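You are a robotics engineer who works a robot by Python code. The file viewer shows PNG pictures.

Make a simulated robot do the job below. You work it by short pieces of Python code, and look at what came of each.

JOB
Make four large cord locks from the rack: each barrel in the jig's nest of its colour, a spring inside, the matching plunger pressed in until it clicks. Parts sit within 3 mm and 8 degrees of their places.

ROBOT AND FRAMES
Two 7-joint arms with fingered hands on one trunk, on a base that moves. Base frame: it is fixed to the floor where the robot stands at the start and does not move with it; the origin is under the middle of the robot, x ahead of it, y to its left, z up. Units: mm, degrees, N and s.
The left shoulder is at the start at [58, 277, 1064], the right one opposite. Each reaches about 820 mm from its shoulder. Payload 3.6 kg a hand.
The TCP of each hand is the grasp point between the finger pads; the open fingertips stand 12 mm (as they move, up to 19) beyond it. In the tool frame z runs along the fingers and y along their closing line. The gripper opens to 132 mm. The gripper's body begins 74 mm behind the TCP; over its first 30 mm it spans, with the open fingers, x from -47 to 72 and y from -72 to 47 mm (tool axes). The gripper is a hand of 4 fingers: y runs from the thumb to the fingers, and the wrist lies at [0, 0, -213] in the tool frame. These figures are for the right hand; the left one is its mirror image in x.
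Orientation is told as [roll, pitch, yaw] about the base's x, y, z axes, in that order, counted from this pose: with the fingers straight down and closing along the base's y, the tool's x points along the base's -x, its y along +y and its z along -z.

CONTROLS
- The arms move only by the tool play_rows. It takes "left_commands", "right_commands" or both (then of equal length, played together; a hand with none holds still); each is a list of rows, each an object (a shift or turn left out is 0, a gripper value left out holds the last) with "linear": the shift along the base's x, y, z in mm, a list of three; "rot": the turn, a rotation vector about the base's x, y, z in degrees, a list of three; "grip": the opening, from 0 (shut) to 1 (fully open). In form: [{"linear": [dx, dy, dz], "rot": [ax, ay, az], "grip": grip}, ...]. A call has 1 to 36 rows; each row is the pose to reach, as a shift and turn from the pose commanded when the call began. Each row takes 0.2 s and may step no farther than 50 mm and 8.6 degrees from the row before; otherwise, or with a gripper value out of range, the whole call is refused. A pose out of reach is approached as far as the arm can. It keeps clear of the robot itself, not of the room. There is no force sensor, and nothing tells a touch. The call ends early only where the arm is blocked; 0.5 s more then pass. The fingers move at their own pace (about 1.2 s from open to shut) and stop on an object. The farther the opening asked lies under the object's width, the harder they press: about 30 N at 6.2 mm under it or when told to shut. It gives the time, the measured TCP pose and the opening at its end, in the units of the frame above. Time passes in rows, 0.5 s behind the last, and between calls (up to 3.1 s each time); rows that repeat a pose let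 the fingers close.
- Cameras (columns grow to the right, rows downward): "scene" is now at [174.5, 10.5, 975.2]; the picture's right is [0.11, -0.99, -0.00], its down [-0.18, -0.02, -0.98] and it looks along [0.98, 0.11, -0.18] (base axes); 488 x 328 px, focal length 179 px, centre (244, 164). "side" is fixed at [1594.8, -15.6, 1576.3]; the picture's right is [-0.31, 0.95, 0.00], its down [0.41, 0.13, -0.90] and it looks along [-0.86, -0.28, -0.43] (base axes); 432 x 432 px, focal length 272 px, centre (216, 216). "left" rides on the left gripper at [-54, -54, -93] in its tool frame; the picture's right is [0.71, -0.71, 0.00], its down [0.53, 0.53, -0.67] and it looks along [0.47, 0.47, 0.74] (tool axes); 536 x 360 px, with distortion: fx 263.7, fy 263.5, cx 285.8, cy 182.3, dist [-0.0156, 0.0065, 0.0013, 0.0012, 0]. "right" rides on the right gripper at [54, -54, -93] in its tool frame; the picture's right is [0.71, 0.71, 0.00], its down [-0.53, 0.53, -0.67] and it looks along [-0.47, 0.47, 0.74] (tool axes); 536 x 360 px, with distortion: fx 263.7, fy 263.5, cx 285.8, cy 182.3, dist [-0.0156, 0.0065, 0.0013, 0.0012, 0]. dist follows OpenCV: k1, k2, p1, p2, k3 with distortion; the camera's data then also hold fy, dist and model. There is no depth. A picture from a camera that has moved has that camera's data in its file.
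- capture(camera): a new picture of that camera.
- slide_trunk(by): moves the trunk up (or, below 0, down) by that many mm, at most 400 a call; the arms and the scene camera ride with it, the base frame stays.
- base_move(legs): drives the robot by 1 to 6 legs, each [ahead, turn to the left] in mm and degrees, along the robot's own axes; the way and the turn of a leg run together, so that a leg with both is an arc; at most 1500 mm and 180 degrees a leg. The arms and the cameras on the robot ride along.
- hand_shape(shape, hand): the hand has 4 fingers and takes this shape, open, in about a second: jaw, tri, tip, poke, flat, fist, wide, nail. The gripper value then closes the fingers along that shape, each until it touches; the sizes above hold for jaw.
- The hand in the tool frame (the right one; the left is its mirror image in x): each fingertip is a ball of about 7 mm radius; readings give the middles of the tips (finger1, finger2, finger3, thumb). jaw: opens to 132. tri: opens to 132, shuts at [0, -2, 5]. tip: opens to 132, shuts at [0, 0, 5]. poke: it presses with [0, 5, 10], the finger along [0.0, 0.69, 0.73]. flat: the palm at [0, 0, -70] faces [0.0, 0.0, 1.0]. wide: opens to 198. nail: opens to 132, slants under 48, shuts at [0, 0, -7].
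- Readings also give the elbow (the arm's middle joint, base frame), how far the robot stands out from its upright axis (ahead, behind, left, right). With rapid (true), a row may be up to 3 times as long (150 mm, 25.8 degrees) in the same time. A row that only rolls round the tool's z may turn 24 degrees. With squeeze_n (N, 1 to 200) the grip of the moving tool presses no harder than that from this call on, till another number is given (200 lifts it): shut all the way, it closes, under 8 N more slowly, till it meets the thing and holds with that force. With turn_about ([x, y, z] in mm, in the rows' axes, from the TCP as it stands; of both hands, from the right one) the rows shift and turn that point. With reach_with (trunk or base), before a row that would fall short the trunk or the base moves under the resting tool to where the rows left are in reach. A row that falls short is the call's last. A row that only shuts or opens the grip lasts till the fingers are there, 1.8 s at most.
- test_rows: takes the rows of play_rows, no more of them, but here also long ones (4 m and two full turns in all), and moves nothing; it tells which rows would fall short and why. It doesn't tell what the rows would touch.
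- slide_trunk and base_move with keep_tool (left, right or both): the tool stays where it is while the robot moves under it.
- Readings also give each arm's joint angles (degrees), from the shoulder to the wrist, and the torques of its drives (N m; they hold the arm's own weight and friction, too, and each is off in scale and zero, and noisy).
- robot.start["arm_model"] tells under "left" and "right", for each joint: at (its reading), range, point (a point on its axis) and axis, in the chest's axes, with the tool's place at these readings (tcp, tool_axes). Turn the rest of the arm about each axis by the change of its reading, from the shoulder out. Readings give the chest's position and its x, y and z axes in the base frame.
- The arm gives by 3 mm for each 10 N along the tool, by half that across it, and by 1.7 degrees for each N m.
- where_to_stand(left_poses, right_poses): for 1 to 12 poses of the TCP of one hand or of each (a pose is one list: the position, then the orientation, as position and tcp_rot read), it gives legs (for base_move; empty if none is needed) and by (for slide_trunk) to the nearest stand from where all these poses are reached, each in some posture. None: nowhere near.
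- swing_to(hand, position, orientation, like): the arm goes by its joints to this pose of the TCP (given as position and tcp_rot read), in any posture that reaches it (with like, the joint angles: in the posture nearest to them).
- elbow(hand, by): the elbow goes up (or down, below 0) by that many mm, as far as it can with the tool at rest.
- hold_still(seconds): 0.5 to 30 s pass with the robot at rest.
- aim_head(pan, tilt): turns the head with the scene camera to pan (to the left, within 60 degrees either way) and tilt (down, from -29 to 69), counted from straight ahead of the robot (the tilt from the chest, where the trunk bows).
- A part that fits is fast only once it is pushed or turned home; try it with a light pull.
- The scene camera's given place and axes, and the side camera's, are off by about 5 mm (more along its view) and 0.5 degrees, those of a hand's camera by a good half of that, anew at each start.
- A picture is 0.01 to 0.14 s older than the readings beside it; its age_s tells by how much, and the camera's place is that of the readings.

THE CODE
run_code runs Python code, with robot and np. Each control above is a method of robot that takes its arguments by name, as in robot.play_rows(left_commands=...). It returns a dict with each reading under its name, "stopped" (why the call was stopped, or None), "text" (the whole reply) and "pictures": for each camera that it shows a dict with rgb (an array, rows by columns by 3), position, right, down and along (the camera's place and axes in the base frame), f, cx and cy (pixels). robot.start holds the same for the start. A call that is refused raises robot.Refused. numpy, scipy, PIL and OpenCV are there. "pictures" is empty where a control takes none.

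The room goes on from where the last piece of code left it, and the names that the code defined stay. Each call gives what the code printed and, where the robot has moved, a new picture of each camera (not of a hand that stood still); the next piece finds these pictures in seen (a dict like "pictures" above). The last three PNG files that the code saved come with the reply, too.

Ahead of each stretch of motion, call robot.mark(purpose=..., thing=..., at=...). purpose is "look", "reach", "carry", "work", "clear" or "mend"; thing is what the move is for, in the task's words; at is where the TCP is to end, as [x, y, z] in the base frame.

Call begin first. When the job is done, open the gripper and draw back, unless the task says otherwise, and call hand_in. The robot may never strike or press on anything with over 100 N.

Request:
begin()

```text
The code runs in /workdir/runs/start0.
t: 0.0
left_position: [400.9, 243.4, 1036.9]
left_tcp_rot: [-0.1, 0.1, 0.0]
left_gripper_width: 131.8
left_shape: jaw
left_fingertips: [[-72.3, -0.1, 4.7], [-0.1, 72.9, 5.5], [73.0, -0.4, 5.3], [-0.4, -72.8, 5.8]]
left_joint angles: [87.4, 63.9, -42.5, 110.3, -70.8, 115.2, -18.5]
left_joint torques: [11.67, 4.41, 6.04, -0.23, 0.11, -0.03, 0.19]
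left_elbow: [293.2, 479.3, 1121.9]
right_position: [466.8, -124.6, 1080.6]
right_tcp_rot: [0.1, 0.1, 0.0]
right_gripper_width: 131.9
right_shape: jaw
right_fingertips: [[71.6, -0.2, 4.9], [0.1, 71.6, 5.0], [-71.4, 0.0, 5.0], [-0.6, -72.6, 4.4]]
right_joint angles: [104.6, 42.2, -54.0, 82.4, 104.0, -115.2, -21.5]
right_joint torques: [19.51, 4.15, 4.87, -1.42, -0.09, -0.09, -0.03]
right_elbow: [346.2, -355.0, 1167.1]
trunk travel left (down, up): [-325.0, 351.0]
robot x, y, heading: [2.4, -0.7, 0.0]
stands out: [547.0, 250.0, 550.0, 427.0]
chest position: [17.1, 0.5, 1047.5]
chest axes: [[0.9969, 0.0, -0.0789], [0.0, 1.0, 0.0], [0.0789, 0.0, 0.9969]]
head pan, tilt: [6.2, 10.2]
at 0 s; pictures: scene, right, left, side
```

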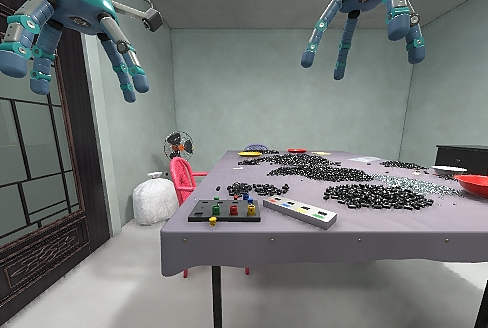

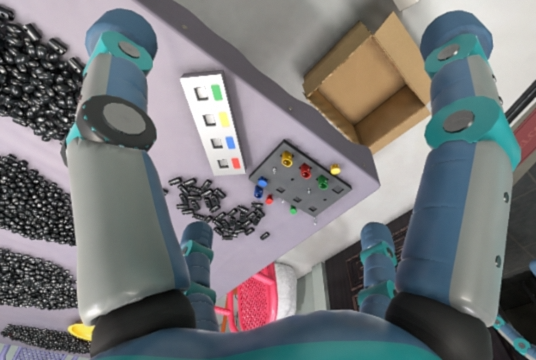

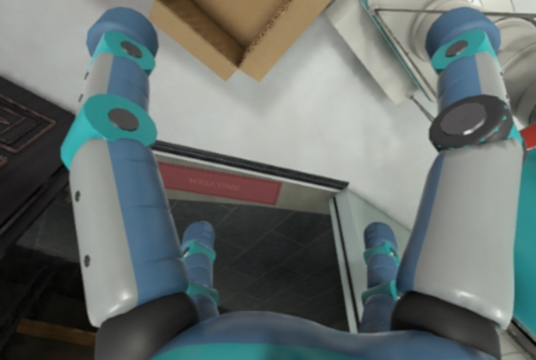

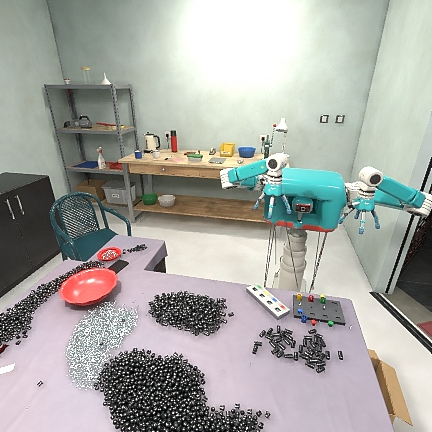

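```python
import cv2, json
from PIL import Image
print(robot.start.keys())
P=robot.start['pictures']
for k,v in P.items():
    print(k,{a:(b if a!='rgb' else b.shape) for a,b in v.items()})
print(robot.start['arm_model'])
def crop(p,box,s,name):
    im=Image.fromarray(p['rgb']).crop(box)
    im=im.resize((im.width*s,im.height*s),Image.BICUBIC); im.save(name)
crop(P['scene'],(170,170,350,245),7,'a.png')
crop(P['right'],(160,55,380,255),5,'b.png')
crop(P['side'],(235,270,365,350),9,'c.png')
```

```text
dict_keys(['stopped', 'text', 't', 'left_position', 'left_tcp_rot', 'left_gripper_width', 'left_shape', 'left_fingertips', 'left_joint angles', 'left_joint torques', 'left_elbow', 'right_position', 'right_tcp_rot', 'right_gripper_width', 'right_shape', 'right_fingertips', 'right_joint angles', 'right_joint torques', 'right_elbow', 'trunk travel left (down, up)', 'robot x, y, heading', 'stands out', 'chest position', 'chest axes', 'head pan, tilt', 'pictures', 'arm_model'])
scene {'position': array([174.5,  10.5, 975.2]), 'right': array([ 1.087e-01, -9.941e-01, -1.000e-04]), 'down': array([-0.1777, -0.0194, -0.9839]), 'along': array([ 0.9781,  0.107 , -0.1788]), 'f': 178.8, 'cx': 244.0, 'cy': 164.0, 'age_s': 0.024, 'rgb': (328, 488, 3)}
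right {'position': array([ 413.3, -178.9, 1172.5]), 'right': array([-7.067e-01,  7.075e-01,  4.000e-04]), 'down': array([0.5267, 0.5257, 0.668 ]), 'along': array([ 0.4723,  0.4723, -0.7442]), 'f': 263.7, 'cx': 285.8, 'cy': 182.3, 'fy': 263.5, 'dist': array([-0.0156,  0.0065,  0.0013,  0.0012,  0.    ]), 'model': 'radial', 'age_s': 0.042, 'rgb': (360, 536, 3)}
left {'position': array([ 455. ,  188.9, 1129.3]), 'right': array([-0.7064, -0.7078,  0.0008]), 'down': array([-0.5263,  0.5261,  0.668 ]), 'along': array([-0.4732,  0.4714, -0.7442]), 'f': 263.7, 'cx': 285.8, 'cy': 182.3, 'fy': 263.5, 'dist': array([-0.0156,  0.0065,  0.0013,  0.0012,  0.    ]), 'model': 'radial', 'age_s': 0.029, 'rgb': (360, 536, 3)}
side {'position': array([1594.8,  -15.6, 1576.3]), 'right': array([-0.3121,  0.95  ,  0.    ]), 'down': array([ 0.4084,  0.1342, -0.9029]), 'along': array([-0.8578, -0.2818, -0.4299]), 'f': 272.1, 'cx': 216.0, 'cy': 216.0, 'age_s': 0.113, 'rgb': (432, 432, 3)}
{'left': {'at': [87.38, 63.85, -42.47, 110.33, -70.78, 115.21, -18.52], 'range': [[-66.0, 170.0], [-23.0, 147.0], [-147.0, 147.0], [2.0, 144.0], [-164.0, 164.0], [-115.0, 115.0], [-172.0, 172.0]], 'point': [[18.8, 214.6, 1.4], [38.9, 276.9, 19.8], [103.0, 342.8, 37.2], [268.0, 477.5, 93.7], [315.4, 411.1, 145.5], [364.9, 243.1, 233.1], [369.2, 243.1, 178.3]], 'axis': [[0.0003, -0.9553, -0.2955], [0.0447, -0.2952, 0.9544], [-0.6854, -0.7041, -0.1857], [0.5059, -0.277, -0.8169], [-0.253, 0.8577, -0.4475], [0.9452, 0.3178, 0.0746], [-0.0788, 0.0003, 0.9969]], 'slides': [False, False, False, False, False, False, False], 'tcp': [381.7, 243.1, 20.9], 'tool_axes': [[-0.9969, -0.0001, -0.0788], [-0.0001, 1.0, -0.0003], [0.0788, -0.0003, -0.9969]]}, 'right': {'at': [104.62, 42.16, -54.04, 82.38, 104.03, -115.21, -21.53],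 'range': [[-66.0, 170.0], [-23.0, 147.0], [-147.0, 147.0], [2.0, 144.0], [-164.0, 164.0], [-115.0, 115.0], [-172.0, 172.0]], 'point': [[18.8, -214.6, 1.4], [38.2, -275.2, 25.5], [120.3, -306.6, 57.7], [317.1, -353.8, 144.8], [369.1, -289.4, 194.7], [427.2, -124.5, 283.0], [431.5, -124.5, 228.2]], 'axis': [[-0.0003, -0.9553, 0.2955], [0.2534, -0.2859, -0.9241], [0.8768, -0.3357, 0.3443], [-0.4451, -0.2957, 0.8453], [0.2966, 0.842, 0.4507], [0.9276, -0.3662, 0.0736], [0.079, -0.0001, -0.9969]], 'slides': [False, False, False, False, False, False, False], 'tcp': [444.0, -124.5, 70.8], 'tool_axes': [[-0.9969, -0.0008, -0.079], [-0.0008, 1.0, -0.0002], [0.079, -0.0001, -0.9969]]}}
at 0 s; pictures: a.png, b.png, c.png
```

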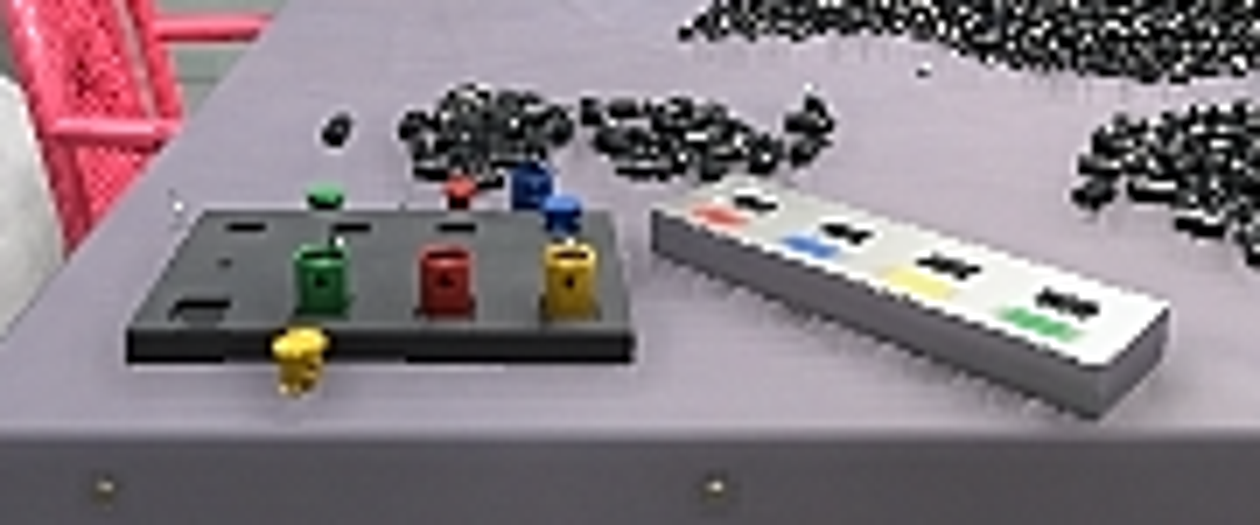

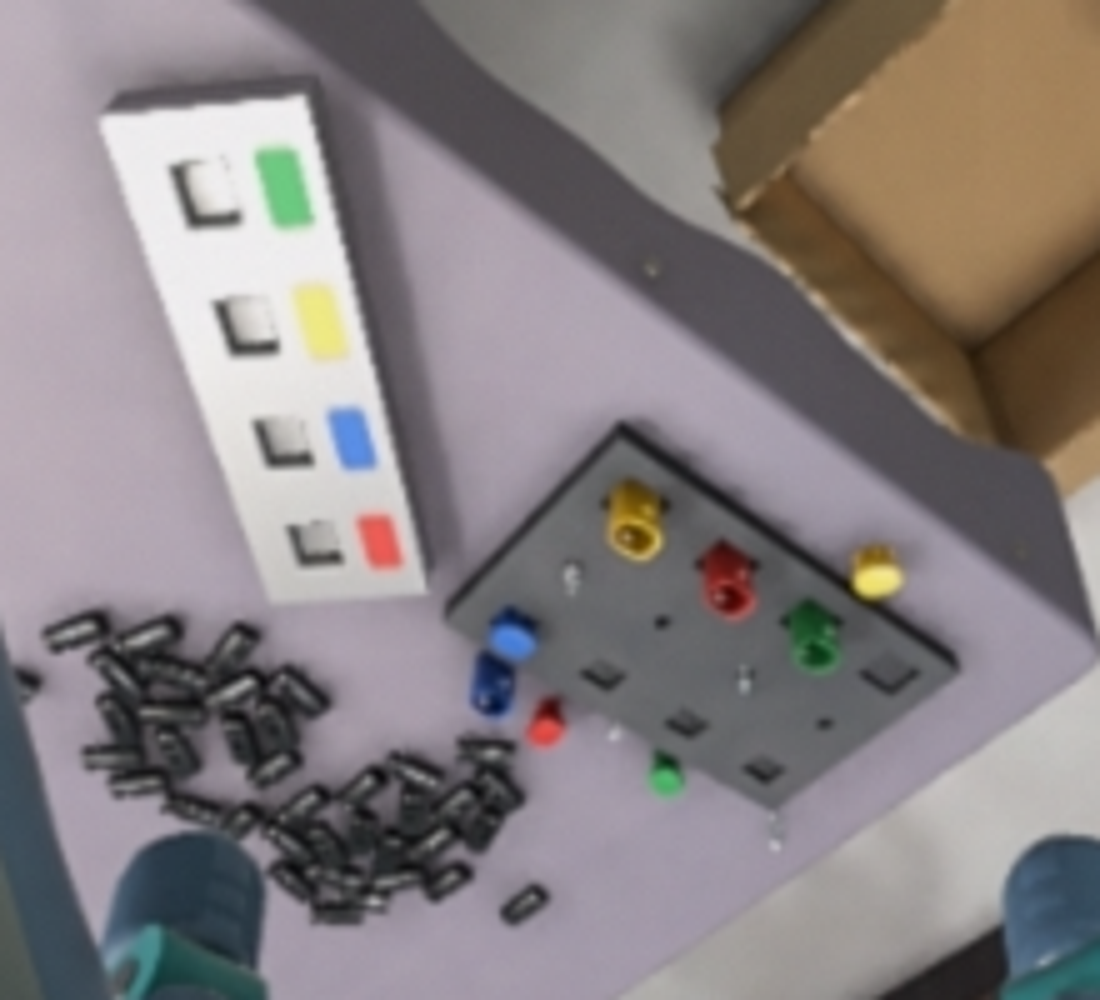

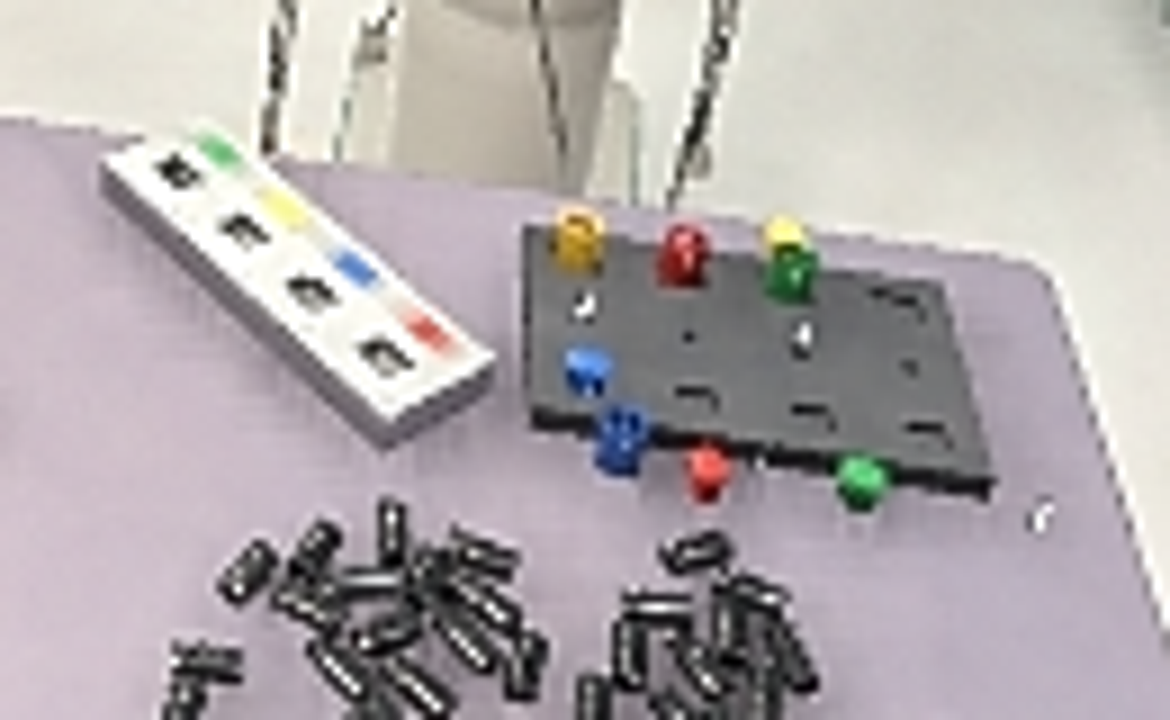

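```python
from scipy.spatial.transform import Rotation as Rot
from scipy.optimize import least_squares
def K(p): return np.array([[p['f'],0,p['cx']],[0,p.get('fy',p['f']),p['cy']],[0,0,1.]])
def Rc(p):
    M=np.array([p['right'],p['down'],p['along']],float)
    u,s,vt=np.linalg.svd(M); return u@vt
def ray(p,uv):
    d=np.array(p.get('dist',np.zeros(5)),float)
    n=cv2.undistortPoints(np.array([[uv]],float),K(p),d)[0,0]
    v=Rc(p).T@np.array([n[0],n[1],1.]); return np.array(p['position'],float),v/np.linalg.norm(v)
def proj(p,X):
    X=np.atleast_2d(np.array(X,float)); d=np.array(p.get('dist',np.zeros(5)),float)
    Y=(X-p['position'])@Rc(p).T
    return cv2.projectPoints(Y,np.zeros(3),np.zeros(3),K(p),d)[0][:,0]
def onz(p,uv,z):
    o,v=ray(p,uv); return o+v*(z-o[2])/v[2]
def tri(obs):
    A=np.zeros((3,3));b=np.zeros(3)
    for p,uv in obs:
        o,v=ray(p,uv); M=np.eye(3)-np.outer(v,v); A+=M;b+=M@o
    X=np.linalg.solve(A,b)
    return X,[np.round(proj(p,X)[0]-uv,1) for p,uv in obs]
np.set_printoptions(precision=1,suppress=True)
def A(x,y): return (170+x/7-.5,170+y/7-.5)
def B(x,y): return (160+x/5-.5,55+y/5-.5)
def C(x,y): return (235+x/9-.5,270+y/9-.5)
S,R_,D=P['scene'],P['right'],P['side']
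pts={'Ybar':((570,250),(635,538),(578,218)),'Rbar':((446,254),(730,597),(684,235)),'Gbar':((321,254),(817,652),(793,255)),
'Bbar':((531,170),(492,700),(622,415)),'Bpl':((562,203),(513,640),(588,362)),'Rpl':((460,185),(545,730),(709,462)),'Gpl':((324,192),(666,780),(862,475)),'Ypl':((300,340),(878,578),(786,232)),
'rackNR':((633,331),(622,432),(525,226)),'rackNL':((127,329),(958,668),(942,280)),'rackFL':((205,212),(778,808),(993,478)),'rackFR':((608,211),(449,615),(532,407)),
'nestG':((1066,302),(207,192),(177,172)),'nestY':((948,265),(247,324),(244,230)),'nestB':((846,234),(284,440),(312,292)),'nestR':((755,203),(316,541),(384,355)),
'jig1':((1103,366),(307,95),(203,120)),'jig2':((1170,305),(102,117),(103,160)),'jig3':((652,207),(426,592),(496,355)),'jig4':((735,178),(272,603),(388,420))}
for k,(a,b,c) in pts.items():
    X,r=tri([(S,A(*a)),(R_,B(*b)),(D,C(*c))]); print(k,X,r)
```

```text
Ybar [626.5  38.1 779.4] [array([1.2, 0.4]), array([0.7, 1. ]), array([0.3, 0.1])]
Rbar [621.2  85.8 777.9] [array([1. , 0.4]), array([0.8, 0.8]), array([0.2, 0.1])]
Gbar [617.2 134.1 776.6] [array([0.9, 0.7]), array([0.7, 1.1]), array([ 0.1, -0. ])]
Bbar [737.4  63.3 770. ] [array([1.3, 0.6]), array([1. , 1.4]), array([0.3, 0.1])]
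Bpl [706.7  47.4 766.9] [array([1. , 0.4]), array([0.8, 1. ]), array([0.1, 0.1])]
Rpl [742.9  99.3 759.5] [array([1. , 0.5]), array([1.2, 1.3]), array([-0.1,  0.2])]
Gpl [728.4 162.3 758.5] [array([1.1, 0.6]), array([1. , 1.1]), array([0.2, 0.1])]
Ypl [581.9 133.4 759.7] [array([0.7, 0.5]), array([0.9, 1. ]), array([-0.1,  0.1])]
rackNR [609.5  14.  754.5] [array([0.9, 0.9]), array([0.7, 1.8]), array([-0.1, -0.1])]
rackNL [590.  202.2 756.1] [array([0.6, 0.5]), array([1.2, 1.2]), array([-0.4,  0.2])]
rackFL [707.6 215.9 754.6] [array([0.4, 0.5]), array([0.2, 0.7]), array([ 0. , -0.1])]
rackFR [726.7  26.7 754. ] [array([1.2, 1. ]), array([0.4, 1.8]), array([ 0.3, -0.1])]
nestG [ 634.9 -150.   763.4] [array([1.8, 0.6]), array([0.3, 1.8]), array([0.5, 0.2])]
nestY [ 665.4 -112.9  763. ] [array([1.4, 0.5]), array([0.9, 1.8]), array([0.2, 0.1])]
nestB [696.  -76.3 762.1] [array([1.1, 0.4]), array([0.8, 1.4]), array([0.1, 0.1])]
nestR [726.1 -39.8 762.7] [array([1. , 0.5]), array([0.8, 1.4]), array([0.1, 0.1])]
jig1 [ 588.  -146.2  761.6] [array([1.2, 0.9]), array([-0.4,  1.6]), array([ 0.3, -0.1])]
jig2 [ 637.2 -187.2  763.3] [array([1.4, 0.5]), array([0.1, 1.5]), array([0.4, 0.1])]
jig3 [713.4   7.2 764.5] [array([1. , 0.3]), array([1.3, 1.2]), array([-0.1,  0.2])]
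jig4 [764.4 -33.3 761.7] [array([1.1, 0.1]), array([1.1, 0.9]), array([0.2, 0.3])]
at 0 s; pictures: none, as the robot has not moved
```

```python
def A(x,y): return (170+x/7,170+y/7)
def B(x,y): return (160+x/5,55+y/5)
def C(x,y): return (235+x/9,270+y/9)
for k,(a,b,c) in pts.items():
    X,r=tri([(S,A(*a)),(R_,B(*b)),(D,C(*c))]); print(k,X,r)
for k,(b,c) in {'s1':((572,578),(585,305)),'s2':((744,680),(803,335)),'s3':((616,732),(762,462)),'s4':((776,832),(1043,517))}.items():
    print(k,tri([(R_,B(*b)),(D,C(*c))]))
print('table edge',onz(R_,B(300,40),741),onz(R_,B(1050,590),741),onz(R_,B(700,960),741),onz(S,A(0,432),741),onz(S,A(1260,436),741))
L_=P['left']
print('box',[onz(R_,u,z) for u,z in [((303,95),250),((360,20),250),((390,10),250),((355,125),0)]],[onz(L_,u,z) for u,z in [((240,70),250),((155,10),250),((330,0),250)]])
print('leg',onz(S,(218,327),300),onz(S,(218,327),0))
poses=[[582,133,755,0,0,0],[743,99,755,0,0,0],[720,240,755,0,0,0],[635,-150,780,0,0,0],[726,-40,780,0,0,0],[635,-150,880,0,0,0],[720,240,850,0,0,0]]
print(robot.where_to_stand(right_poses=poses))
print(robot.where_to_stand(left_poses=poses))
crop(P['side'],(200,100,432,432),3,'c.png')
crop(P['scene'],(0,0,488,328),2,'a.png')
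```

```text
Ybar [627.2  39.1 778.1] [array([0.3, 0.2]), array([0.3, 0.5]), array([-0.,  0.])]
Rbar [622.1  86.8 776.7] [array([0.2, 0.2]), array([0.3, 0.4]), array([-0.1,  0. ])]
Gbar [618.1 135.2 775.3] [array([0.1, 0.4]), array([0.1, 0.7]), array([-0.1, -0.1])]
Bbar [738.2  64.1 768.8] [array([0.6, 0.4]), array([0.6, 0.9]), array([0., 0.])]
Bpl [707.5  48.3 765.6] [array([0.2, 0.2]), array([0.5, 0.6]), array([-0.2,  0. ])]
Rpl [743.7 100.1 758.4] [array([0.3, 0.2]), array([0.7, 0.8]), array([-0.4,  0.1])]
Gpl [729.3 163.2 757.4] [array([0.4, 0.3]), array([0.5, 0.7]), array([-0.1,  0.1])]
Ypl [582.7 134.6 758.4] [array([-0.1,  0.2]), array([0.3, 0.6]), array([-0.4,  0. ])]
rackNR [610.1  15.  753.2] [array([0. , 0.8]), array([0.3, 1.4]), array([-0.4, -0.2])]
rackNL [590.9 203.5 754.8] [array([-0.2,  0.2]), array([0.6, 0.9]), array([-0.6,  0.2])]
rackFL [708.5 217.  753.5] [array([-0.3,  0.2]), array([-0.3,  0.3]), array([-0.2, -0.1])]
rackFR [727.5  27.5 752.7] [array([0.4, 0.8]), array([0.1, 1.3]), array([-0. , -0.2])]
nestG [ 635.2 -149.2  762. ] [array([0.9, 0.5]), array([0.3, 1.4]), array([ 0.1, -0. ])]
nestY [ 665.8 -112.2  761.6] [array([0.6, 0.4]), array([0.8, 1.3]), array([-0.2, -0. ])]
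nestB [696.5 -75.5 760.8] [array([0.3, 0.3]), array([0.6, 0.9]), array([-0.2, -0. ])]
nestR [726.7 -39.  761.4] [array([0.2, 0.3]), array([0.5, 0.9]), array([-0.2, -0.1])]
jig1 [ 588.3 -145.3  760.2] [array([0.3, 0.8]), array([-0.3,  1.3]), array([-0. , -0.3])]
jig2 [ 637.4 -186.5  761.9] [array([0.5, 0.4]), array([0.2, 1.1]), array([ 0. , -0.1])]
jig3 [714.1   8.  763.3] [array([0.2, 0.1]), array([1. , 0.7]), array([-0.4,  0.1])]
jig4 [765.  -32.6 760.5] [array([ 0.3, -0.1]), array([0.9, 0.4]), array([-0.2,  0.1])]
s1 (array([667.7,  44.8, 761.9]), [array([0.6, 0.5]), array([-0.4,  0.1])])
s2 (array([657.1, 138.6, 761.3]), [array([1.1, 0.8]), array([-0.7,  0.3])])
s3 (array([727. , 125.2, 750.7]), [array([-0.3, -0.2]), array([ 0.2, -0.1])])
s4 (array([722.6, 235.3, 749.8]), [array([0.5, 0.4]), array([-0.4,  0.2])])
table edge [ 582.  -156.3  741. ] [541.4 203.1 741. ] [832.5 296.7 741. ] [542.2 227.6 741. ] [ 586.1 -196.3  741. ]
box [array([653.2, 149.4, 250. ]), array([370. ,  96.6, 250. ]), array([291.8, 137.8, 250. ]), array([639.8, 537.5,   0. ])] [array([349. , 504.4, 250. ]), array([625.3, 543.6, 250. ]), array([291.7, 178.1, 250. ])]
leg [676.8 157.3 300. ] [900.  222.5   0. ]
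{'stopped': None, 'text': 'legs: [[0.0, 90.0]]\nby: 0.0', 'legs': [[0.0, 90.0]], 'by': 0.0, 'pictures': {}}
{'stopped': None, 'text': 'legs: [[0.0, -33.7], [270.4, 0.0], [0.0, 33.7]]\nby: 0.0', 'legs': [[0.0, -33.7], [270.4, 0.0], [0.0, 33.7]], 'by': 0.0, 'pictures': {}}
at 0 s; pictures: scene, side, c.png, a.png
```

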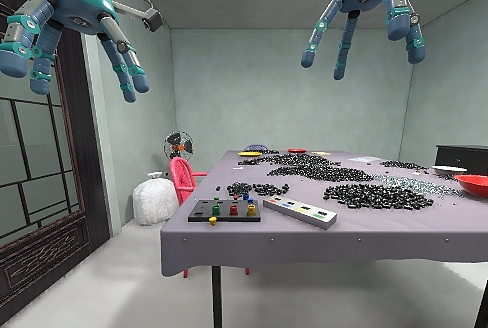

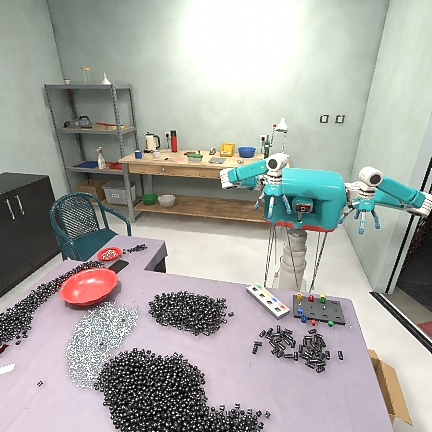

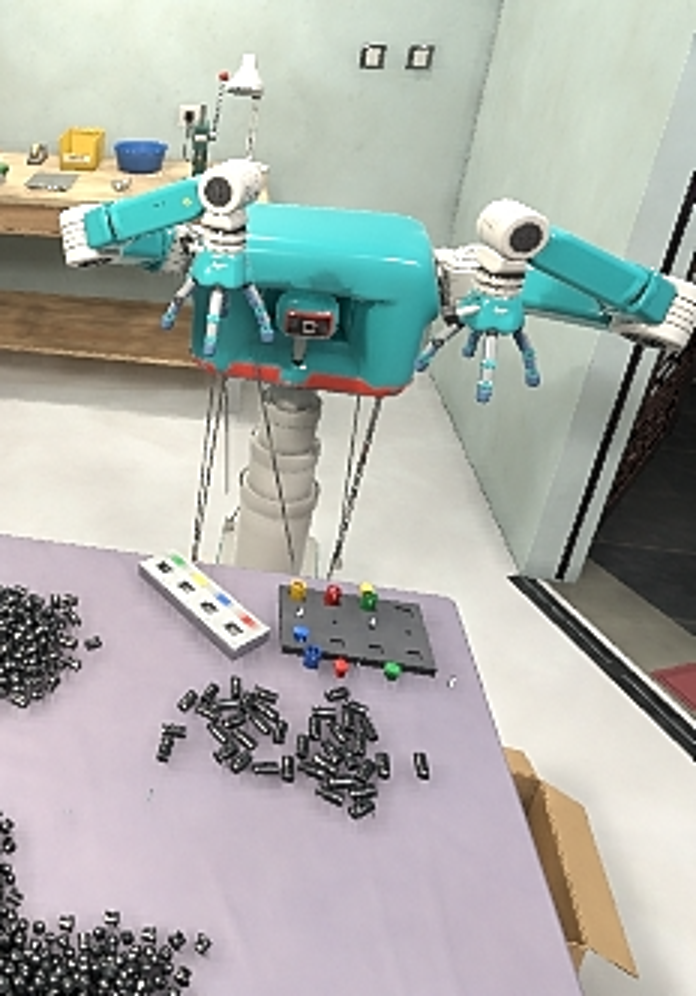

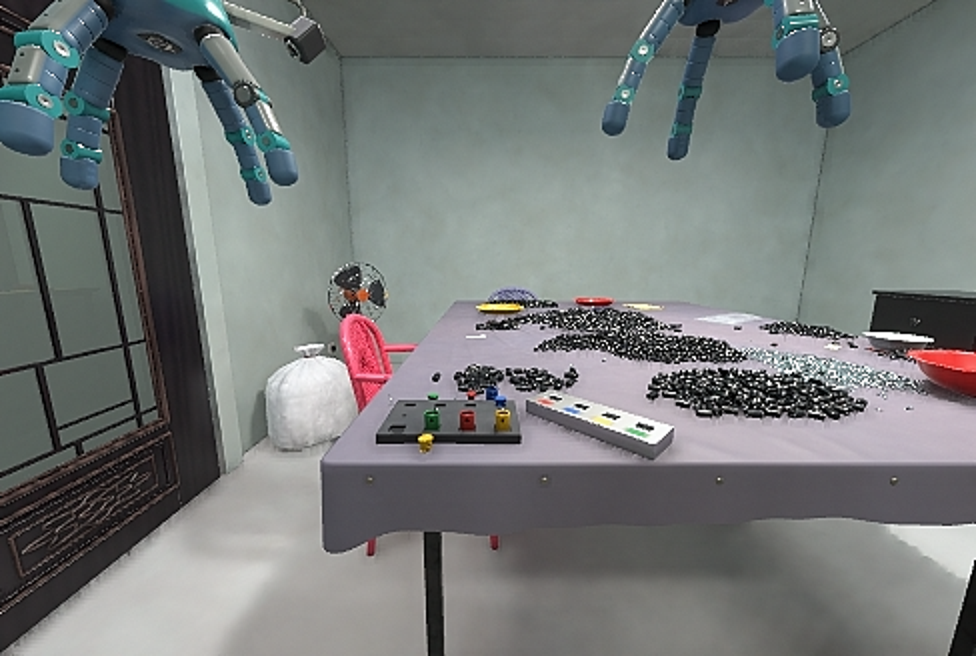

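```python
AM=robot.start['arm_model']
def fk(hand,q):
    m=AM[hand]; Rm=np.eye(3); t=np.zeros(3); P_=[]
    for i in range(7):
        ax=np.array(m['axis'][i]); pt=np.array(m['point'][i])
        P_.append(Rm@pt+t)
        Ri=Rot.from_rotvec(ax/np.linalg.norm(ax)*np.radians(q[i]-m['at'][i])).as_matrix()
        t=Rm@(pt-Ri@pt)+t; Rm=Rm@Ri
    return Rm@np.array(m['tcp'])+t, Rm@np.array(m['tool_axes']).T, P_
R0=np.diag([-1.,1,-1])
def Rtool(rpy): return Rot.from_euler('xyz',rpy,degrees=True).as_matrix()@R0
CA=np.array(robot.start['chest axes']).T; CP=np.array(robot.start['chest position'])
print(CA@fk('right',AM['right']['at'])[0]+CP)
def ik(hand,pos,rpy,base,dz=0,q0=None):
    Rb=Rot.from_euler('z',base[2],degrees=True).as_matrix()
    ca=Rb@CA; cp=Rb@(CP+[0,0,dz])+[base[0],base[1],0]
    pt=ca.T@(np.array(pos)-cp); Rt=ca.T@Rtool(rpy)
    rg=np.array(AM[hand]['range']); mid=rg.mean(1); half=(rg[:,1]-rg[:,0])/2
    def f(q):
        p,Rm,_=fk(hand,q)
        return np.r_[p-pt,200*Rot.from_matrix(Rm@Rt.T).as_rotvec(),0.3*((q-mid)/half)**3]
    q0=np.clip(AM[hand]['at'] if q0 is None else q0,rg[:,0]+1,rg[:,1]-1)
    s=least_squares(f,q0,bounds=(rg[:,0],rg[:,1]),max_nfev=60)
    return s.x,np.linalg.norm(s.fun[:6]),ca@fk(hand,s.x)[2][3]+cp
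for hand,base in [('right',(200,60,35)),('right',(180,80,50)),('right',(250,40,20)),('left',(250,-40,-20))]:
    print(hand,base)
    for p in [(582,133,755),(743,99,755),(722,235,755),(635,-150,780),(726,-40,780),(635,-150,860)]:
        q,e,el=ik(hand,p,[0,0,0],base); print('  ',p,q,round(e,1),el)
print('box',tri([(R_,(303,95)),(D,(200+637/3,100+975/3))]))
print('box',tri([(R_,(375,152)),(D,(200+510/3,100+748/3))]))
```

```text
[ 465.3 -124.  1083. ]
right (200, 60, 35)
   (582, 133, 755) [ 74.2  51.2 -79.1 124.   76.2 -81.5  33.6] 0.0 [ 715.5 -119.  1017.4]
   (743, 99, 755) [ 70.4  62.6 -74.  102.6  83.3 -78.   -0. ] 0.0 [ 714.  -182.  1031.2]
   (722, 235, 755) [ 75.1  38.1 -69.9  80.6  79.5 -85.    1.6] 0.0 [701.3 -52.1 998.1]
   (635, -150, 780) [  0.5 119.6 -27.3 142.4  85.1 -47.9  -6.9] 0.0 [ 580.6 -357.  1187.7]
   (726, -40, 780) [ 58.8  88.5 -67.5 122.1  86.2 -73.1  -6.6] 0.0 [ 665.2 -309.8 1078.4]
   (635, -150, 860) [ 10.8 142.5 -31.4 144.  116.2 -39.4 -28.7] 0.0 [ 519.5 -306.7 1287.1]
right (180, 80, 50)
   (582, 133, 755) [ 60.5  75.6 -73.3 140.2  72.5 -78.1  39.4] 0.0 [ 738.4 -100.9 1035.8]
   (743, 99, 755) [ 54.8  90.1 -68.7 117.3  85.4 -68.5   1.5] 0.0 [ 721.  -168.8 1075.5]
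   (722, 235, 755) [ 66.2  66.5 -70.  102.1  83.1 -78.6   9.7] 0.0 [ 740.7  -47.5 1028. ]
   (635, -150, 780) [-15.8 147.  -57.7 144.  -73.1  -1.  145.1] 3.1 [ 617.3 -139.2 1280.5]
   (726, -40, 780) [  2.5 123.6 -35.5 128.8  99.4 -41.7 -15.2] 0.0 [ 647.1 -220.8 1204.7]
   (635, -150, 860) [ 61.1 147.  -90.  144.  102.6 -59.1 -34. ] 25.7 [ 506.8 -309.4 1225.7]
right (250, 40, 20)
   (582, 133, 755) [ 88.1  27.6 -87.6 110.   81.5 -76.5  30.9] 0.0 [ 700.7 -121.1 1039.5]
   (743, 99, 755) [ 83.   37.7 -82.2  89.8  85.4 -77.6  -0.9] 0.0 [ 709.7 -181.3 1031.9]
   (722, 235, 755) [ 90.7  12.1 -84.9  59.2  91.4 -77.3  -5.3] 0.0 [ 667.1  -42.2 1030.5]
   (635, -150, 780) [ 60.9  85.7 -71.  141.8  78.4 -75.3   1.7] 0.0 [ 614.9 -427.8 1071.7]
   (726, -40, 780) [ 75.9  63.2 -77.7 115.1  84.4 -78.4  -1.8] 0.0 [ 687.9 -320.5 1053.5]
   (635, -150, 860) [ 66.8  91.  -58.9 143.6  95.4 -82.6  -0.9] 0.0 [ 601.3 -435.5 1107. ]
left (250, -40, -20)
   (582, 133, 755) [  19.1   51.8  -25.7  144.  -116.8  115.    -2.4] 12.0 [556.5 394.6 859. ]
   (743, 99, 755) [ 63.2  69.8 -68.9 115.  -99.7  79.  -10.9] 0.0 [ 661.4  370.1 1027.8]
   (722, 235, 755) [ 46.4  93.1 -61.3 122.6 -96.3  68.5 -26.6] 0.0 [ 576.6  460.4 1076.6]
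   (635, -150, 780) [ 98.4  29.  -94.3 100.5 -86.5  68.7  19.7] 0.0 [ 698.3  112.9 1095.7]
   (726, -40, 780) [ 85.4  49.7 -85.  104.8 -92.1  75.7   2.7] 0.0 [ 709.8  239.7 1065.2]
   (635, -150, 860) [108.2  33.1 -92.  102.3 -75.7  71.8  17.1] 0.0 [ 689.3  121.8 1155.9]
box (array([698.1, 373.7, 222.6]), [array([28., 41.]), array([-53.9,  -9.9])])
box (array([556.5, 378.7, 483.1]), [array([2.3, 1.7]), array([-1.8,  0.8])])
at 0 s; pictures: none, as the robot has not moved
```

```python
for s,th in [(130,35),(170,28),(150,32),(110,42)]:
    t=np.radians(th); base=(s*np.sin(t)/t,s*(1-np.cos(t))/t,th)
    print(s,th,np.array(base))
    for p in [(582,133,755),(743,99,755),(722,235,755),(722,235,830),(635,-150,780),(726,-40,780),(635,-150,850)]:
        q,e,el=ik('right',p,[0,0,0],base); print('  ',p,q,round(e,1),el)
print(onz(S,(110,240),0),onz(S,(2,320),0))
```

```text
130 35 [122.1  38.5  35. ]
   (582, 133, 755) [ 72.7  52.  -74.6 109.   79.4 -81.8  16.9] 0.0 [ 637.4 -147.3 1014.3]
   (743, 99, 755) [ 66.6  53.5 -62.3  80.1  79.9 -85.1 -16.4] 0.0 [ 634.5 -167.7  997.6]
   (722, 235, 755) [ 77.5  29.6 -65.4  52.9  77.9 -85.6 -17.9] 0.0 [606.6 -29.  996.3]
   (722, 235, 830) [ 85.5  34.3 -69.   57.   86.1 -89.7 -15.6] 0.0 [ 616.3  -34.5 1046.1]
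   (635, -150, 780) [ 10.8  99.7 -23.4 126.3  87.6 -70.2 -17.6] 0.0 [ 525.3 -399.1 1091.4]
   (726, -40, 780) [ 62.3  80.3 -67.  102.5  88.9 -76.8 -18.7] 0.0 [ 608.4 -296.  1059.4]
   (635, -150, 850) [  9.3 114.4 -16.5 127.1 103.7 -66.7 -22.5] 0.0 [ 506.7 -386.1 1170.5]
170 28 [163.3  40.7  28. ]
   (582, 133, 755) [ 79.6  41.9 -80.7 107.5  80.5 -79.8  20.2] 0.0 [ 652.7 -142.2 1023.4]
   (743, 99, 755) [ 70.6  44.5 -64.9  80.7  78.2 -86.4 -13.3] 0.0 [ 649.3 -173.9  991.9]
   (722, 235, 755) [ 86.1  21.2 -80.4  50.8  89.7 -79.3 -15.7] 0.0 [ 617.2  -29.4 1021.7]
   (722, 235, 830) [ 91.5  25.  -76.4  55.1  91.6 -86.5 -13.9] 0.0 [ 624.5  -37.  1059.7]
   (635, -150, 780) [ 27.5  88.6 -33.8 130.1  82.1 -80.9 -12.8] 0.0 [ 544.  -420.3 1042.3]
   (726, -40, 780) [ 67.8  71.6 -69.8 104.8  86.4 -79.2 -14.1] 0.0 [ 628.9 -307.  1048.5]
   (635, -150, 850) [ 43.4  98.8 -40.7 132.1  95.7 -80.6 -14. ] 0.0 [ 538.1 -419.2 1106.9]
150 32 [142.3  40.8  32. ]
   (582, 133, 755) [ 74.9  47.6 -76.4 109.   79.2 -81.8  18.8] 0.0 [ 646.7 -145.3 1014.1]
   (743, 99, 755) [ 68.   49.9 -63.   81.4  78.8 -86.  -14.5] 0.0 [ 643.6 -171.6  993.8]
   (722, 235, 755) [ 82.7  27.3 -76.2  53.6  86.5 -80.9 -15.7] 0.0 [ 617.2  -30.6 1015.4]
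   (722, 235, 830) [ 89.4  31.3 -75.6  57.7  91.2 -86.7 -14. ] 0.0 [ 624.3  -37.  1058.9]
   (635, -150, 780) [ 26.4  98.2 -38.2 129.1  86.  -71.2 -14.8] 0.0 [ 537.3 -405.5 1087.6]
   (726, -40, 780) [ 63.6  76.7 -66.7 104.3  87.2 -78.5 -16.3] 0.0 [ 618.9 -302.4 1051.8]
   (635, -150, 850) [ 13.5 101.2 -11.7 129.3  96.8 -80.6 -17.2] 0.0 [ 523.1 -413.4 1106.6]
110 42 [100.4  38.5  42. ]
   (582, 133, 755) [ 73.   63.8 -78.9 113.8  81.8 -75.8  18.1] 0.0 [ 640.9 -140.5 1042.4]
   (743, 99, 755) [ 59.8  63.8 -57.8  84.4  81.2 -84.  -16.5] 0.0 [ 634.3 -167.1 1002.5]
   (722, 235, 755) [ 71.8  41.3 -61.7  61.7  77.6 -86.4 -15.3] 0.0 [618.7 -34.3 992.1]
   (722, 235, 830) [ 79.7  45.9 -64.5  65.3  84.7 -91.1 -13.3] 0.0 [ 627.3  -38.5 1039.8]
   (635, -150, 780) [ 21.3 117.6 -49.4 127.4  95.9 -49.7 -22.5] 0.0 [ 523.4 -343.8 1176.7]
   (726, -40, 780) [ 53.4  90.7 -62.7 104.3  91.9 -72.6 -21.1] 0.0 [ 599.7 -286.1 1078.1]
   (635, -150, 850) [ 33.1 126.6 -52.  129.  108.7 -56.1 -30.2] 0.0 [ 488.4 -347.2 1215.9]
[1515.8 1388.9    0. ] [ 810.  1360.3    0. ]
at 0 s; pictures: none, as the robot has not moved
```

```python
robot.mark(purpose="reach",thing="barrels on the rack",at=[618,135,770])
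r=robot.base_move(legs=[[160,30]]); print(r['stopped'])
r=robot.aim_head(pan=-45,tilt=25)
r=robot.hand_shape(shape='tip',hand='right'); print(r['text'])
```

```text
stopped in leg 1: the robot was blocked (the scanner: something stands in the base's way); the commanded pose is now the measured one
t: 6.0
left_position: [407.6, 294.2, 1037.3]
left_tcp_rot: [0.0, 0.1, 8.2]
left_gripper_width: 131.8
left_shape: jaw
left_fingertips: [[-72.3, -0.1, 4.7], [-0.1, 72.9, 5.5], [73.0, -0.4, 5.3], [-0.4, -72.8, 5.8]]
left_joint angles: [87.4, 63.8, -42.5, 110.3, -70.7, 115.2, -18.5]
left_joint torques: [11.78, 4.28, 5.93, -0.43, 0.12, -0.01, 0.14]
left_elbow: [264.8, 510.8, 1118.8]
right_position: [526.5, -60.5, 1081.6]
right_tcp_rot: [-0.1, 0.1, 8.3]
right_gripper_width: 132.0
right_shape: tip
right_fingertips: [[94.3, -0.6, -7.9], [0.1, 71.6, 5.0], [-93.9, -0.3, -8.4], [-0.6, -72.6, 4.4]]
right_joint angles: [104.6, 42.1, -54.0, 82.3, 104.1, -115.3, -21.6]
right_joint torques: [19.51, 4.13, 4.93, -1.39, -0.08, -0.11, -0.01]
right_elbow: [439.7, -304.1, 1165.1]
trunk travel left (down, up): [-325.0, 351.0]
robot x, y, heading: [45.5, -3.1, 8.6]
stands out: [570.0, 254.0, 550.0, 427.0]
chest position: [63.0, -2.0, 1048.7]
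chest axes: [[0.9864, 0.1444, -0.0789], [-0.1449, 0.9894, 0.0], [0.0781, 0.0115, 0.9969]]
head pan, tilt: [-45.0, 24.9]
at 6 s; pictures: scene, right, left, side
```

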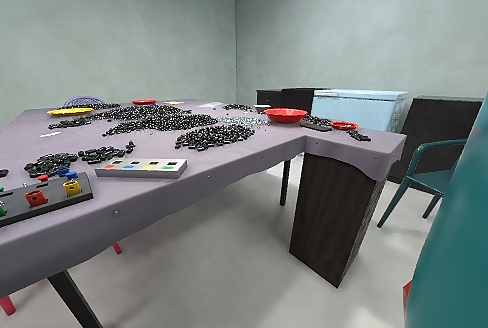

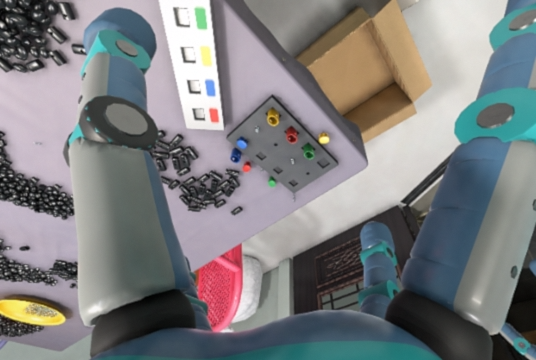

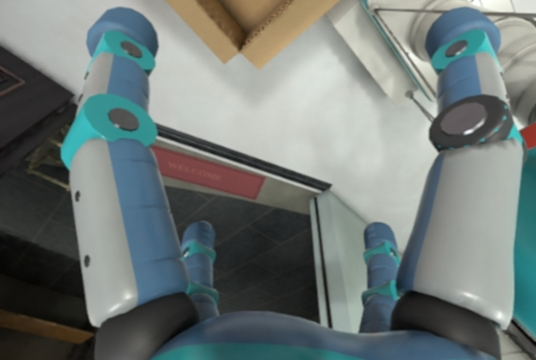

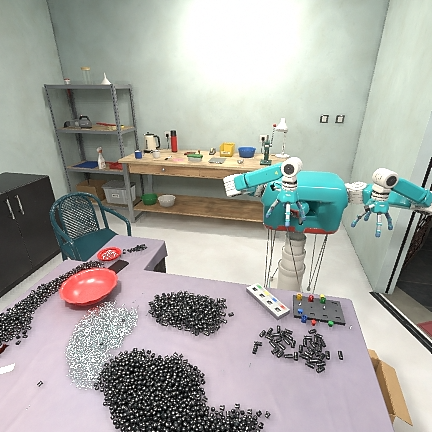

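```python
P1=dict(seen)
crop(P1['right'],(270,0,450,160),5,'a.png')
crop(P['right'],(280,0,460,160),5,'b.png')
im=np.vstack([P['left']['rgb'][0:110,130:400],P1['left']['rgb'][0:110,130:400]])
Image.fromarray(im).resize((270*4,220*4),Image.BICUBIC).save('c.png')
print(robot.where_to_stand(right_poses=poses))
print(robot.where_to_stand(left_poses=poses))
for base in [(45.5,-3,8.6),(45.5,-3,40),(45.5,-3,50),(45.5,-3,60),(45.5,-3,70)]:
    print(base)
    for p in [(582,133,755),(743,99,755),(722,235,755),(722,235,830),(635,-150,780),(726,-40,780),(635,-150,850)]:
        q,e,el=ik('right',p,[0,0,0],base); print('  ',p,q,round(e,1),el)
```

```text
{'stopped': None, 'text': 'legs: [[0.0, -45.0], [106.1, 0.0], [0.0, 105.0]]\nby: -200.0', 'legs': [[0.0, -45.0], [106.1, 0.0], [0.0, 105.0]], 'by': -200.0, 'pictures': {}}
{'stopped': None, 'text': 'legs: [[0.0, -45.0], [212.1, 0.0], [0.0, 30.0]]\nby: 0.0', 'legs': [[0.0, -45.0], [212.1, 0.0], [0.0, 30.0]], 'by': 0.0, 'pictures': {}}
(45.5, -3, 8.6)
   (582, 133, 755) [ 92.   -7.9 -75.2  18.5  86.7 -81.1 -37.9] 0.0 [ 384.4  -73.4 1014.2]
   (743, 99, 755) [ 89.5  -1.  -66.6  11.2  78.1 -67.1 -52.3] 74.5 [ 407.7 -106.4 1015.1]
   (722, 235, 755) [ 92.2 -10.  -72.6  11.1  82.4 -58.  -42.3] 120.3 [ 376.8  -64.5 1013.8]
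   (722, 235, 830) [ 99.7  -8.1 -79.4  11.1  93.8 -63.4 -42.6] 114.0 [ 379.8  -61.7 1049.2]
   (635, -150, 780) [ 75.7  45.4 -68.1  75.3  83.1 -85.8 -37. ] 0.0 [ 439.1 -361.7 1017.3]
   (726, -40, 780) [ 89.4   9.3 -67.8  11.   82.5 -80.2 -62.9] 18.3 [ 433.4 -154.  1028. ]
   (635, -150, 850) [ 80.1  47.4 -63.1  77.1  85.6 -93.9 -36.4] 0.0 [ 441.2 -364.3 1045.4]
(45.5, -3, 40)
   (582, 133, 755) [ 72.7  53.8 -73.3  93.7  82.9 -80.3   4.8] 0.0 [ 576.7 -151.7 1019.7]
   (743, 99, 755) [ 72.1  49.4 -66.8  55.1  84.7 -82.2 -30.7] 0.0 [ 572.8 -131.3 1009.8]
   (722, 235, 755) [ 84.2  18.6 -65.7  11.1  81.3 -79.1 -41.9] 13.1 [ 496.2   30.  1014.2]
   (722, 235, 830) [ 90.6  20.6 -64.5  11.1  81.3 -87.1 -42.1] 8.0 [ 499.    32.8 1053.6]
   (635, -150, 780) [ 38.9 100.1 -53.  113.6  92.8 -67.5 -23.4] 0.0 [ 502.2 -383.1 1101.6]
   (726, -40, 780) [ 58.   74.4 -57.4  83.9  87.3 -82.4 -28.5] 0.0 [ 564.1 -276.8 1032.3]
   (635, -150, 850) [ 27.7 103.9 -30.5 114.  100.  -77.4 -25.3] 0.0 [ 488.5 -392.8 1120.9]
(45.5, -3, 50)
   (582, 133, 755) [ 65.8  69.9 -71.3 106.4  83.3 -77.   11. ] 0.0 [ 606.9 -147.2 1036. ]
   (743, 99, 755) [ 57.2  66.8 -54.5  73.1  82.8 -83.3 -23.4] 0.0 [ 603.1 -151.7 1005. ]
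   (722, 235, 755) [ 75.   45.  -69.1  46.1  86.4 -81.5 -24.6] 0.0 [ 577.1  -11.7 1012.2]
   (722, 235, 830) [ 80.2  49.1 -66.6  50.6  87.1 -89.3 -22.6] 0.0 [ 584.4  -19.7 1047.8]
   (635, -150, 780) [  8.8 122.3 -44.1 119.7 106.7 -43.  -29.4] 0.0 [ 511.4 -312.8 1197.8]
   (726, -40, 780) [ 47.7  93.7 -59.2  94.9  95.8 -71.4 -26.6] 0.0 [ 577.5 -272.1 1081.8]
   (635, -150, 850) [ 35.2 128.2 -59.1 121.7 112.7 -55.1 -34.1] 0.0 [ 476.6 -335.8 1218.4]
(45.5, -3, 60)
   (582, 133, 755) [ 59.6  86.8 -72.4 117.2  84.7 -69.4  15.3] 0.0 [ 624.9 -133.8 1071.6]
   (743, 99, 755) [ 48.9  86.7 -60.   85.7  93.6 -72.  -19.7] 0.0 [ 623.  -149.6 1055. ]
   (722, 235, 755) [ 60.9  64.1 -57.9  67.2  83.8 -82.7 -15.6] 0.0 [ 617.3  -32.  1007.6]
   (722, 235, 830) [ 66.9  68.2 -56.2  70.3  86.7 -90.5 -14.4] 0.0 [ 622.   -36.7 1042.2]
   (635, -150, 780) [ 37.9 132.3 -87.2 124.7 107.2 -35.3 -36.2] 0.0 [ 510.  -273.8 1222.8]
   (726, -40, 780) [ 29.2 112.1 -57.9 102.2 107.9 -55.4 -30.6] 0.0 [ 579.  -234.4 1149.1]
   (635, -150, 850) [ 48.4 142.1 -85.3 125.9 114.5 -49.4 -42.3] 0.0 [ 462.9 -299.6 1241.3]
(45.5, -3, 70)
   (582, 133, 755) [ 28.4 102.1 -48.6 125.1  85.8 -62.2  16.9] 0.0 [ 627.8 -118.4 1103.9]
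   (743, 99, 755) [ 18.6 102.9 -43.1  93.4 102.9 -60.6 -21. ] 0.0 [ 625.5 -128.  1103.7]
   (722, 235, 755) [ 49.4  83.  -57.6  80.8  92.  -74.8 -11.3] 0.0 [ 639.   -32.2 1042.3]
   (722, 235, 830) [ 57.1  88.4 -58.1  83.5  96.2 -82.2 -11.1] 0.0 [ 638.7  -39.9 1079. ]
   (635, -150, 780) [  33.3  140.6 -103.2  125.3  123.6  -22.8  -56.3] 0.0 [ 516.1 -200.  1252. ]
   (726, -40, 780) [ 43.5 125.5 -89.4 107.  117.3 -43.1 -40. ] 0.0 [ 573.4 -181.4 1194.2]
   (635, -150, 850) [ 17.  147.  -90.  121.7 154.8 -31.2 -82.3] 21.2 [ 498.2 -158.4 1289.5]
at 6 s; pictures: scene, side, a.png, b.png, c.png
```

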